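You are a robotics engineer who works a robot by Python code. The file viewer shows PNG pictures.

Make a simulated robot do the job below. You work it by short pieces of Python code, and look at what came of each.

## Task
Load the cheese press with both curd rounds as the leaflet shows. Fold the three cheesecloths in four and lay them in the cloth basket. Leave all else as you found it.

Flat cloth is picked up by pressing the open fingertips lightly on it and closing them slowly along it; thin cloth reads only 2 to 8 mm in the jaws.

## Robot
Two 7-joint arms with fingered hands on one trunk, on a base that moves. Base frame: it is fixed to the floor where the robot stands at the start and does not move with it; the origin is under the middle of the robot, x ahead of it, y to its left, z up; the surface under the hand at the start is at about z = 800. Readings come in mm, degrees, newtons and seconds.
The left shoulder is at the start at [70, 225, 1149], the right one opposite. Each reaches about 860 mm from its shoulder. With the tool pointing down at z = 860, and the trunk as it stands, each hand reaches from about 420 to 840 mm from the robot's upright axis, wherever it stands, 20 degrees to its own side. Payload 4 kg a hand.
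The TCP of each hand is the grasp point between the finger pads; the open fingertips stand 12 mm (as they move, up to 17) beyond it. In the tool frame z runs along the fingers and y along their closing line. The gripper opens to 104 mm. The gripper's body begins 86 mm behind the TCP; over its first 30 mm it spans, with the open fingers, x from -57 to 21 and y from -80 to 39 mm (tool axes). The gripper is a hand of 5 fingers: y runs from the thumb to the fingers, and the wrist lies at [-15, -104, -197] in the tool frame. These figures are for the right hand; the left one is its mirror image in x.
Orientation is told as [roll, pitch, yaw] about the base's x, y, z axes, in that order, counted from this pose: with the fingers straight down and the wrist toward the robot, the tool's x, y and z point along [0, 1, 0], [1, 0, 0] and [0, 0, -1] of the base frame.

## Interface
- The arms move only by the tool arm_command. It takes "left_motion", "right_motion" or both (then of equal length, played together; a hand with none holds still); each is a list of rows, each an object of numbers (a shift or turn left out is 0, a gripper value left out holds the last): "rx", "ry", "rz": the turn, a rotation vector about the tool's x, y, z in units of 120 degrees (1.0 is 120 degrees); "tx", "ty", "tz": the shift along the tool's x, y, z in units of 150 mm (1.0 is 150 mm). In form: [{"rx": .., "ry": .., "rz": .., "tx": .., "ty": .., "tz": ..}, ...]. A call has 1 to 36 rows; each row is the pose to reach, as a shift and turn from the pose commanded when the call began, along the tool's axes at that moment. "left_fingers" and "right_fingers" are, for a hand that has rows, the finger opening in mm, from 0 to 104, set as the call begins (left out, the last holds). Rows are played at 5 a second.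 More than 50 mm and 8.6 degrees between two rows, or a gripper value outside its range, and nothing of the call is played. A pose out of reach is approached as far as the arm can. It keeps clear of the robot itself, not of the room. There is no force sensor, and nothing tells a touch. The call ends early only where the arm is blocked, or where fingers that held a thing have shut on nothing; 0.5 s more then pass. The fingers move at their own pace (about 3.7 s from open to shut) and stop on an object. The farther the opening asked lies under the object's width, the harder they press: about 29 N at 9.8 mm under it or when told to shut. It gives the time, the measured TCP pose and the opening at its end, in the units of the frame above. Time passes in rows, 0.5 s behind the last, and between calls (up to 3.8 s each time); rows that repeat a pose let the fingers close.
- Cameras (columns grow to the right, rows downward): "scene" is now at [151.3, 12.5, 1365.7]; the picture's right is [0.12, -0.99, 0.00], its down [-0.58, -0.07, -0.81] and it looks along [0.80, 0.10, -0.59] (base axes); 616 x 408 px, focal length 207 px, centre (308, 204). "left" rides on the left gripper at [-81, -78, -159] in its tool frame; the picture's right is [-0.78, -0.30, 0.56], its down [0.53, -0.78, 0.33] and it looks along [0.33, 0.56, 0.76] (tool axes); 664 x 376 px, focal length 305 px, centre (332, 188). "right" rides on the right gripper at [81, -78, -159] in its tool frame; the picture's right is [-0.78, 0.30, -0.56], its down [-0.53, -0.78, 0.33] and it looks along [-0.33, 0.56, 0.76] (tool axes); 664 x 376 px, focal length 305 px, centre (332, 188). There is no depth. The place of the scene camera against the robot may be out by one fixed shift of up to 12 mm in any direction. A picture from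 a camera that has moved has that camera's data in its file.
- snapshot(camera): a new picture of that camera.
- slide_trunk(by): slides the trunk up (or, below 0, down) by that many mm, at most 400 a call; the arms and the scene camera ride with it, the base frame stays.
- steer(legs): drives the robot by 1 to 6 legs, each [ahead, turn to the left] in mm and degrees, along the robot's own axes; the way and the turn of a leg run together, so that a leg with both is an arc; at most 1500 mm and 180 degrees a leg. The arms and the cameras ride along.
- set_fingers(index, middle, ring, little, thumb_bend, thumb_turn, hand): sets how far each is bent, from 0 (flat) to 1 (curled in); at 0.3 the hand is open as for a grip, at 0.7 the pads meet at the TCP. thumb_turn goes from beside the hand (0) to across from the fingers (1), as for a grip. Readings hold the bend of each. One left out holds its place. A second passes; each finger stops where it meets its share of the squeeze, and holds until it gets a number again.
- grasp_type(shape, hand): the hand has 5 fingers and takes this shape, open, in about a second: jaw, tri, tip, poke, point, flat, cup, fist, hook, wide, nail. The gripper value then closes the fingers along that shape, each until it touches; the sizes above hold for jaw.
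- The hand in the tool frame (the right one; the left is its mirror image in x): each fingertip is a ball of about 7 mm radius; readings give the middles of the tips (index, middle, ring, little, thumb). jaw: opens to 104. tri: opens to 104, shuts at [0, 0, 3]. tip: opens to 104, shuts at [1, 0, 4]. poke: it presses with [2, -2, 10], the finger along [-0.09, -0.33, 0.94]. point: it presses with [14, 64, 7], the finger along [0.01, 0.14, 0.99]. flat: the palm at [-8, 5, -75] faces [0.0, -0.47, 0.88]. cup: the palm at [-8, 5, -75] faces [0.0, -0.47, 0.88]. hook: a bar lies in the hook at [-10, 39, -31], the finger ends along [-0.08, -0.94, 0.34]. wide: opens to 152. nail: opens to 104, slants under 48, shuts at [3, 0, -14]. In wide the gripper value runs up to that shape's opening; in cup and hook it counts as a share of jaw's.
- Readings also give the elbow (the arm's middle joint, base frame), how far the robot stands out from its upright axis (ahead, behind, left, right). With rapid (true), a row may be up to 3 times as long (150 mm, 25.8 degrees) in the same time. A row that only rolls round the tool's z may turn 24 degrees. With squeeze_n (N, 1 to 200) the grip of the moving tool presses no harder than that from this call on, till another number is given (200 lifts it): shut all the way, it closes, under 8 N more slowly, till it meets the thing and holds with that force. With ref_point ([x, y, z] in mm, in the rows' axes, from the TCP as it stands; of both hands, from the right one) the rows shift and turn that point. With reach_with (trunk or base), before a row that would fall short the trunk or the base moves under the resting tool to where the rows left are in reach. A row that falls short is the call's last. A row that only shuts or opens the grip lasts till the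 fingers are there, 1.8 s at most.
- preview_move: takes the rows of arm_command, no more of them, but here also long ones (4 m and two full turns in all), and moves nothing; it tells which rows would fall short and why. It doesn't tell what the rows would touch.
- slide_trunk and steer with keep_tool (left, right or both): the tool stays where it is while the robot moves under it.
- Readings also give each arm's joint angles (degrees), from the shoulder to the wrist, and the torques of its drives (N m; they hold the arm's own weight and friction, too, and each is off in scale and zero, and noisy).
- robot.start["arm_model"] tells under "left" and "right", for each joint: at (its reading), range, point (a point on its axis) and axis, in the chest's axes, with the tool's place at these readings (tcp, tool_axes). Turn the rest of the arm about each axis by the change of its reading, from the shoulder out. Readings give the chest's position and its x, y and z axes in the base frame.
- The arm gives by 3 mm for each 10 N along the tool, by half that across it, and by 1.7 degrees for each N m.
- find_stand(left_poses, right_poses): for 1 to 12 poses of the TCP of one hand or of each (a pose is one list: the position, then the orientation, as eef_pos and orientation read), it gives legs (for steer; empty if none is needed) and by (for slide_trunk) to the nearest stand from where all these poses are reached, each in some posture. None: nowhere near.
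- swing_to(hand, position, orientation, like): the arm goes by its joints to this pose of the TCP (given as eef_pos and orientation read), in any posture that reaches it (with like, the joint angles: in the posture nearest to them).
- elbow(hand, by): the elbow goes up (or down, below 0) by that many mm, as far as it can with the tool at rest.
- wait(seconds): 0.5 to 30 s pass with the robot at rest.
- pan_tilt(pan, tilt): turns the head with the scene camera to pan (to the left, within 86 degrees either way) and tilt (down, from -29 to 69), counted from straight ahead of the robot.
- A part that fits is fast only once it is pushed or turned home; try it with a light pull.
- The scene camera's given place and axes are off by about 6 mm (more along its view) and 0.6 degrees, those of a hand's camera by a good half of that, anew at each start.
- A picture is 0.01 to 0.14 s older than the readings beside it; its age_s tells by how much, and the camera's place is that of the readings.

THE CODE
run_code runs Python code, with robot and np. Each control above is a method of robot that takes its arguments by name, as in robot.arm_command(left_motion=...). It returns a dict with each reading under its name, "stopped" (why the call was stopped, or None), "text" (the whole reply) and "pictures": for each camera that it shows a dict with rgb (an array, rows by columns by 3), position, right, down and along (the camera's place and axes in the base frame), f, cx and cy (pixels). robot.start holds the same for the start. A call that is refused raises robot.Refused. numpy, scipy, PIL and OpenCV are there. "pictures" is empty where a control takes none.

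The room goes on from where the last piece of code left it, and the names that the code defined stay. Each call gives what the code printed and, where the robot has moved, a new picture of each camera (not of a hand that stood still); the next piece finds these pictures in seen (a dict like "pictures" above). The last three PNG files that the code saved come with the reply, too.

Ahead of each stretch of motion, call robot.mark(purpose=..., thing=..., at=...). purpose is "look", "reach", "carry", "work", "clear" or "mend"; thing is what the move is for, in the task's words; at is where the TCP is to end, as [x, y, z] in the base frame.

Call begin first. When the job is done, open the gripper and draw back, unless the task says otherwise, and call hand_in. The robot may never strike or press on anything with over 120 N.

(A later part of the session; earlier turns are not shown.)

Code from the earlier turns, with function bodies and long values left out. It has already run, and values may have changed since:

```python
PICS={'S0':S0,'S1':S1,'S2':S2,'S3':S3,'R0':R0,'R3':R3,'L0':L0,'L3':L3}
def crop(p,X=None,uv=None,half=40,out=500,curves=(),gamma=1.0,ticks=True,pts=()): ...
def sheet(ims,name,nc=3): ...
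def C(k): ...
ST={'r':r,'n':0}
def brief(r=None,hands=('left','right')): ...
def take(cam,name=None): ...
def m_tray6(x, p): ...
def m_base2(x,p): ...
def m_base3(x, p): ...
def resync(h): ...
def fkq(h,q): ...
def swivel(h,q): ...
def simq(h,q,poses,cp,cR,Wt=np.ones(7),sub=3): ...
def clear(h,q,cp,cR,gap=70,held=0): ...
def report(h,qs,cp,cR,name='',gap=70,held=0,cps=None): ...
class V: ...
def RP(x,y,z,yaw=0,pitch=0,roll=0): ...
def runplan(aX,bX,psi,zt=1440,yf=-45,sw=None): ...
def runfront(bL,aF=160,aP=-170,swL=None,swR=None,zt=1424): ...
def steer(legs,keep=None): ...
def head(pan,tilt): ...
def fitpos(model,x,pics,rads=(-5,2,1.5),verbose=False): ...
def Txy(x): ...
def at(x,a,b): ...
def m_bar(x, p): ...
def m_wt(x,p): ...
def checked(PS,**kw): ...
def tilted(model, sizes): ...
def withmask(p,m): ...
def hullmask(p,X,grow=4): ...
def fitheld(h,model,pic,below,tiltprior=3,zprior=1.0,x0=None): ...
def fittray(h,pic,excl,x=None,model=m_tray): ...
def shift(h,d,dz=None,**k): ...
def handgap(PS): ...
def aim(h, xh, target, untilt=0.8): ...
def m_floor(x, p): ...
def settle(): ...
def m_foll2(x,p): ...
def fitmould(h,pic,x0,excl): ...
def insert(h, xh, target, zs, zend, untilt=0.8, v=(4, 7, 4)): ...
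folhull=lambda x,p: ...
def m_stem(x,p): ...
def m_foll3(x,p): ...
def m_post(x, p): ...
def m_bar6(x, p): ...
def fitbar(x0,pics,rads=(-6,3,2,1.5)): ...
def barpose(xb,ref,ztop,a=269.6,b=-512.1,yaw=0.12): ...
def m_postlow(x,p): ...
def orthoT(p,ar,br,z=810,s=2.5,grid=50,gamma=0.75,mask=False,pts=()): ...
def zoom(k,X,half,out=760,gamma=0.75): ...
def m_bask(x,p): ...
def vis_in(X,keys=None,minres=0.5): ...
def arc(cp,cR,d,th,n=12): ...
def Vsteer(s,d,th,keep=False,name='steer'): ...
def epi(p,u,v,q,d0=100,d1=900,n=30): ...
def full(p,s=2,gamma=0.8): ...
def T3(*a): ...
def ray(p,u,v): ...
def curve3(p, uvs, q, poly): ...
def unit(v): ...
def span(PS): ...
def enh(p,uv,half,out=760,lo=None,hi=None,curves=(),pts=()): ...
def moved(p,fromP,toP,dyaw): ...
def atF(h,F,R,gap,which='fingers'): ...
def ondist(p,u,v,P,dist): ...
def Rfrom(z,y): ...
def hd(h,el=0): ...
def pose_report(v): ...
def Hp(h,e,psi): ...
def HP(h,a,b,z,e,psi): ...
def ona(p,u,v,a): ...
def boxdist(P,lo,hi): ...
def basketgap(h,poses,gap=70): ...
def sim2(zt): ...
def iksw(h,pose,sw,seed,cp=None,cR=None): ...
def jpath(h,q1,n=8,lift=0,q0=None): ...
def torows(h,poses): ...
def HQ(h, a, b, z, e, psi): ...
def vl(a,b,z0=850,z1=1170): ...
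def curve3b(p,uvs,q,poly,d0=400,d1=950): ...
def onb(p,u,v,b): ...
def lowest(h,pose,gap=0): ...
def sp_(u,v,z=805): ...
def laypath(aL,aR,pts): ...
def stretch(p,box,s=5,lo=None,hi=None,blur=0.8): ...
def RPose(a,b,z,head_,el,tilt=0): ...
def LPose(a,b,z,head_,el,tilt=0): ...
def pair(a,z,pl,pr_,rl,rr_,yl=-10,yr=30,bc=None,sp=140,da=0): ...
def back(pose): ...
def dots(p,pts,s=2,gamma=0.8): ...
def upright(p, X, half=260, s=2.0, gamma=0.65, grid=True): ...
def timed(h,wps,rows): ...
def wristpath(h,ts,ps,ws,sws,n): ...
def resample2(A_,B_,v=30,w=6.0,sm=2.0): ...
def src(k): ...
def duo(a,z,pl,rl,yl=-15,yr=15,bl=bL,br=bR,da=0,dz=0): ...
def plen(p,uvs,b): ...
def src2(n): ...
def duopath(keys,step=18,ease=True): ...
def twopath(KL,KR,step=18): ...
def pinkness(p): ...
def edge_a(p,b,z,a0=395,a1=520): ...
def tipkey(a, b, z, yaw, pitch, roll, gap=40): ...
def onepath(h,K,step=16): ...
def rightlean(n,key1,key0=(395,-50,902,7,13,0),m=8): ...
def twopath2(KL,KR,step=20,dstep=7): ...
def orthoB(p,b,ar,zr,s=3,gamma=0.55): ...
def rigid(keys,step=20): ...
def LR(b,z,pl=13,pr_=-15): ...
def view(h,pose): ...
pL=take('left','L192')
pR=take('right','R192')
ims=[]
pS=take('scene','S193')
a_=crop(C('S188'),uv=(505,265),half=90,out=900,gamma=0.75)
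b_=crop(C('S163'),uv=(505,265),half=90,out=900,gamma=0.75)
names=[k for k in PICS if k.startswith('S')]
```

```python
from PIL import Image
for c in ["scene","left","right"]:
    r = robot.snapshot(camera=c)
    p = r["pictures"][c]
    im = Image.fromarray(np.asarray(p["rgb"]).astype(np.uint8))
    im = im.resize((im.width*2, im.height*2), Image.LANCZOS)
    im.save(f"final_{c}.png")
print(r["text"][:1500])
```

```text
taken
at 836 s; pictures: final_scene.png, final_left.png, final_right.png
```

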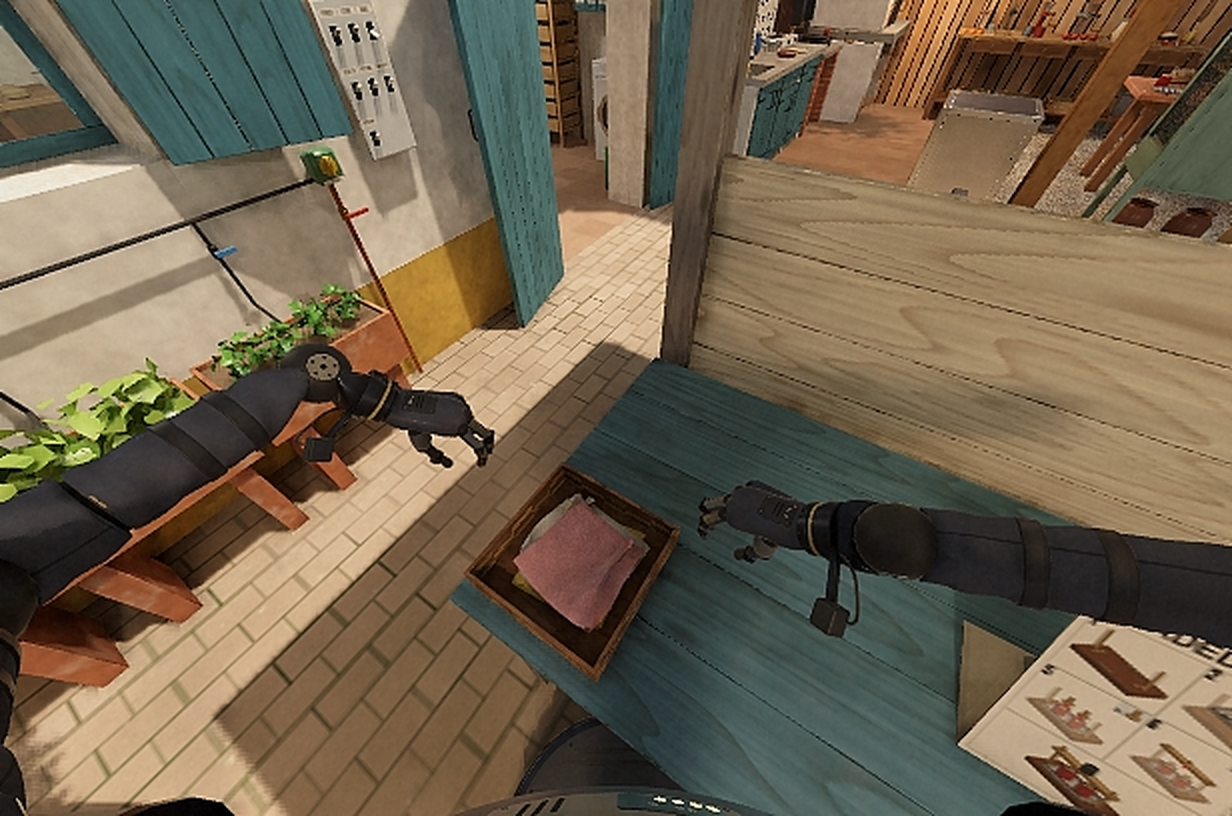

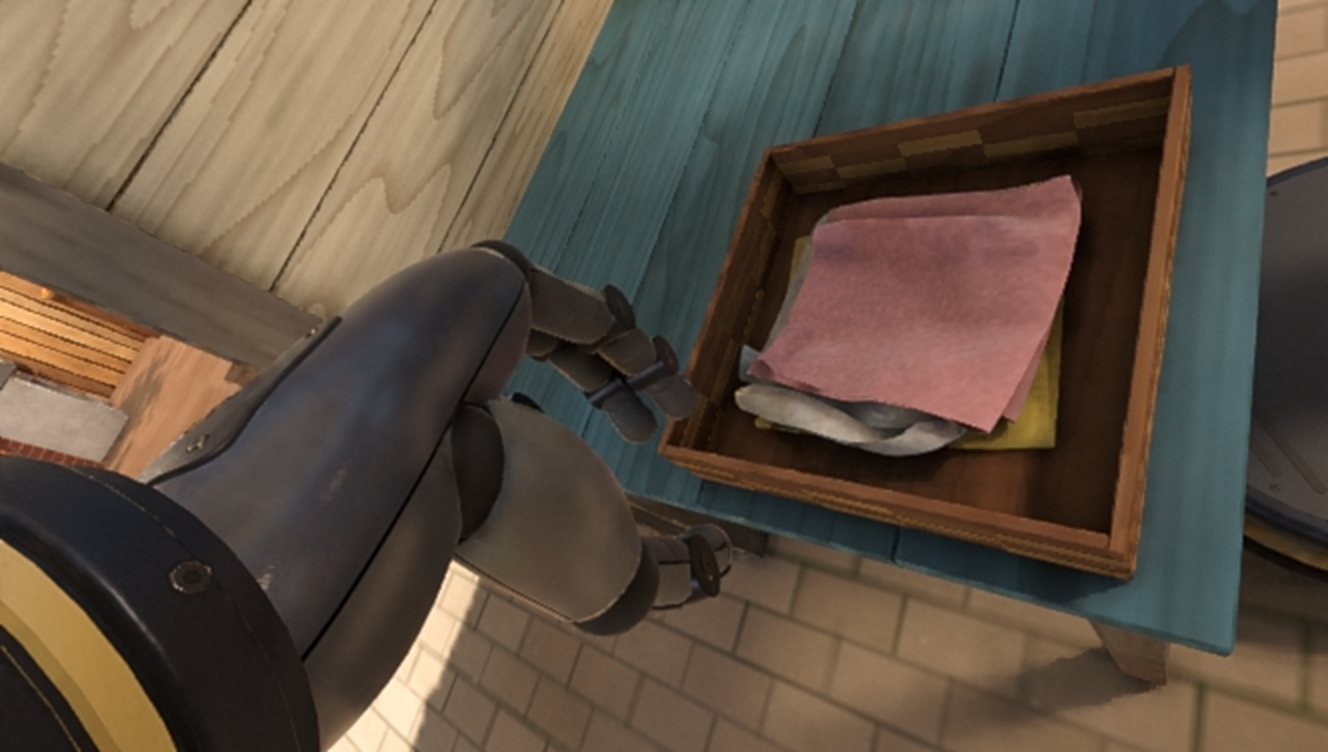

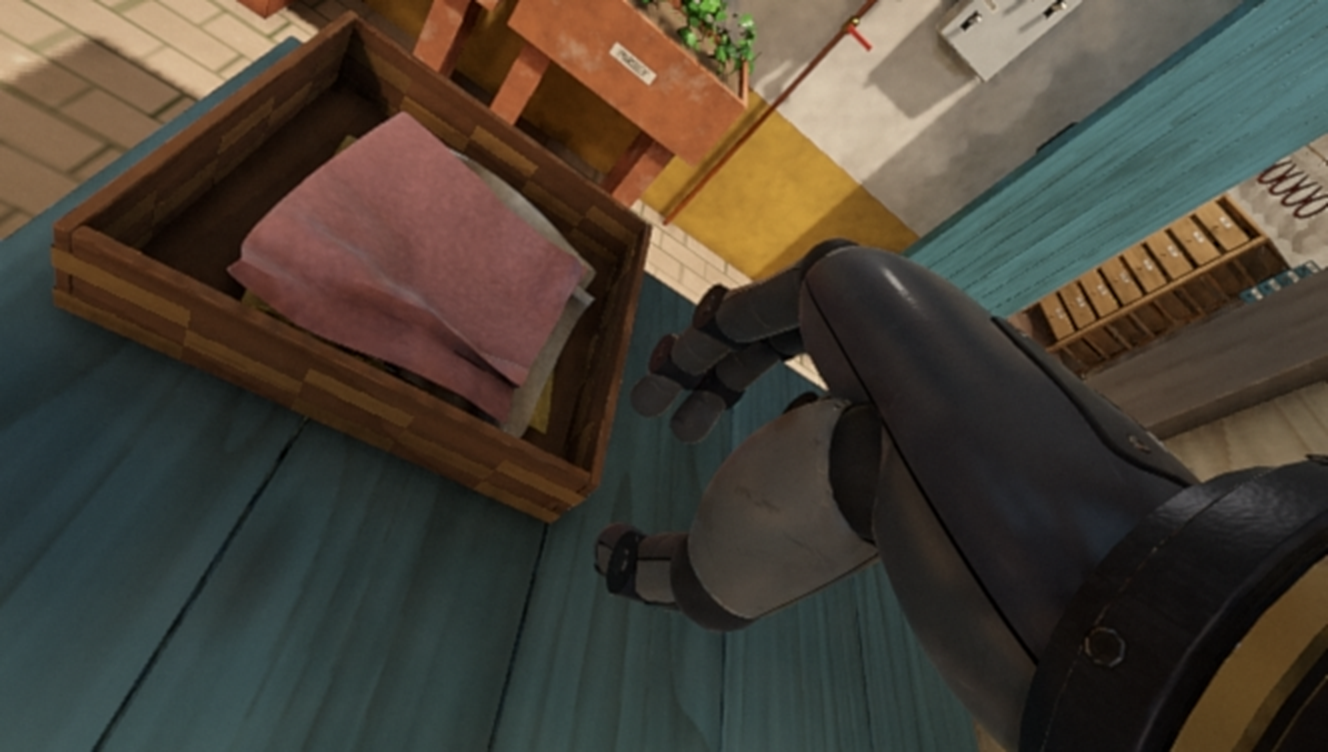

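Request:
hand_in()

```text
Handed in.
```

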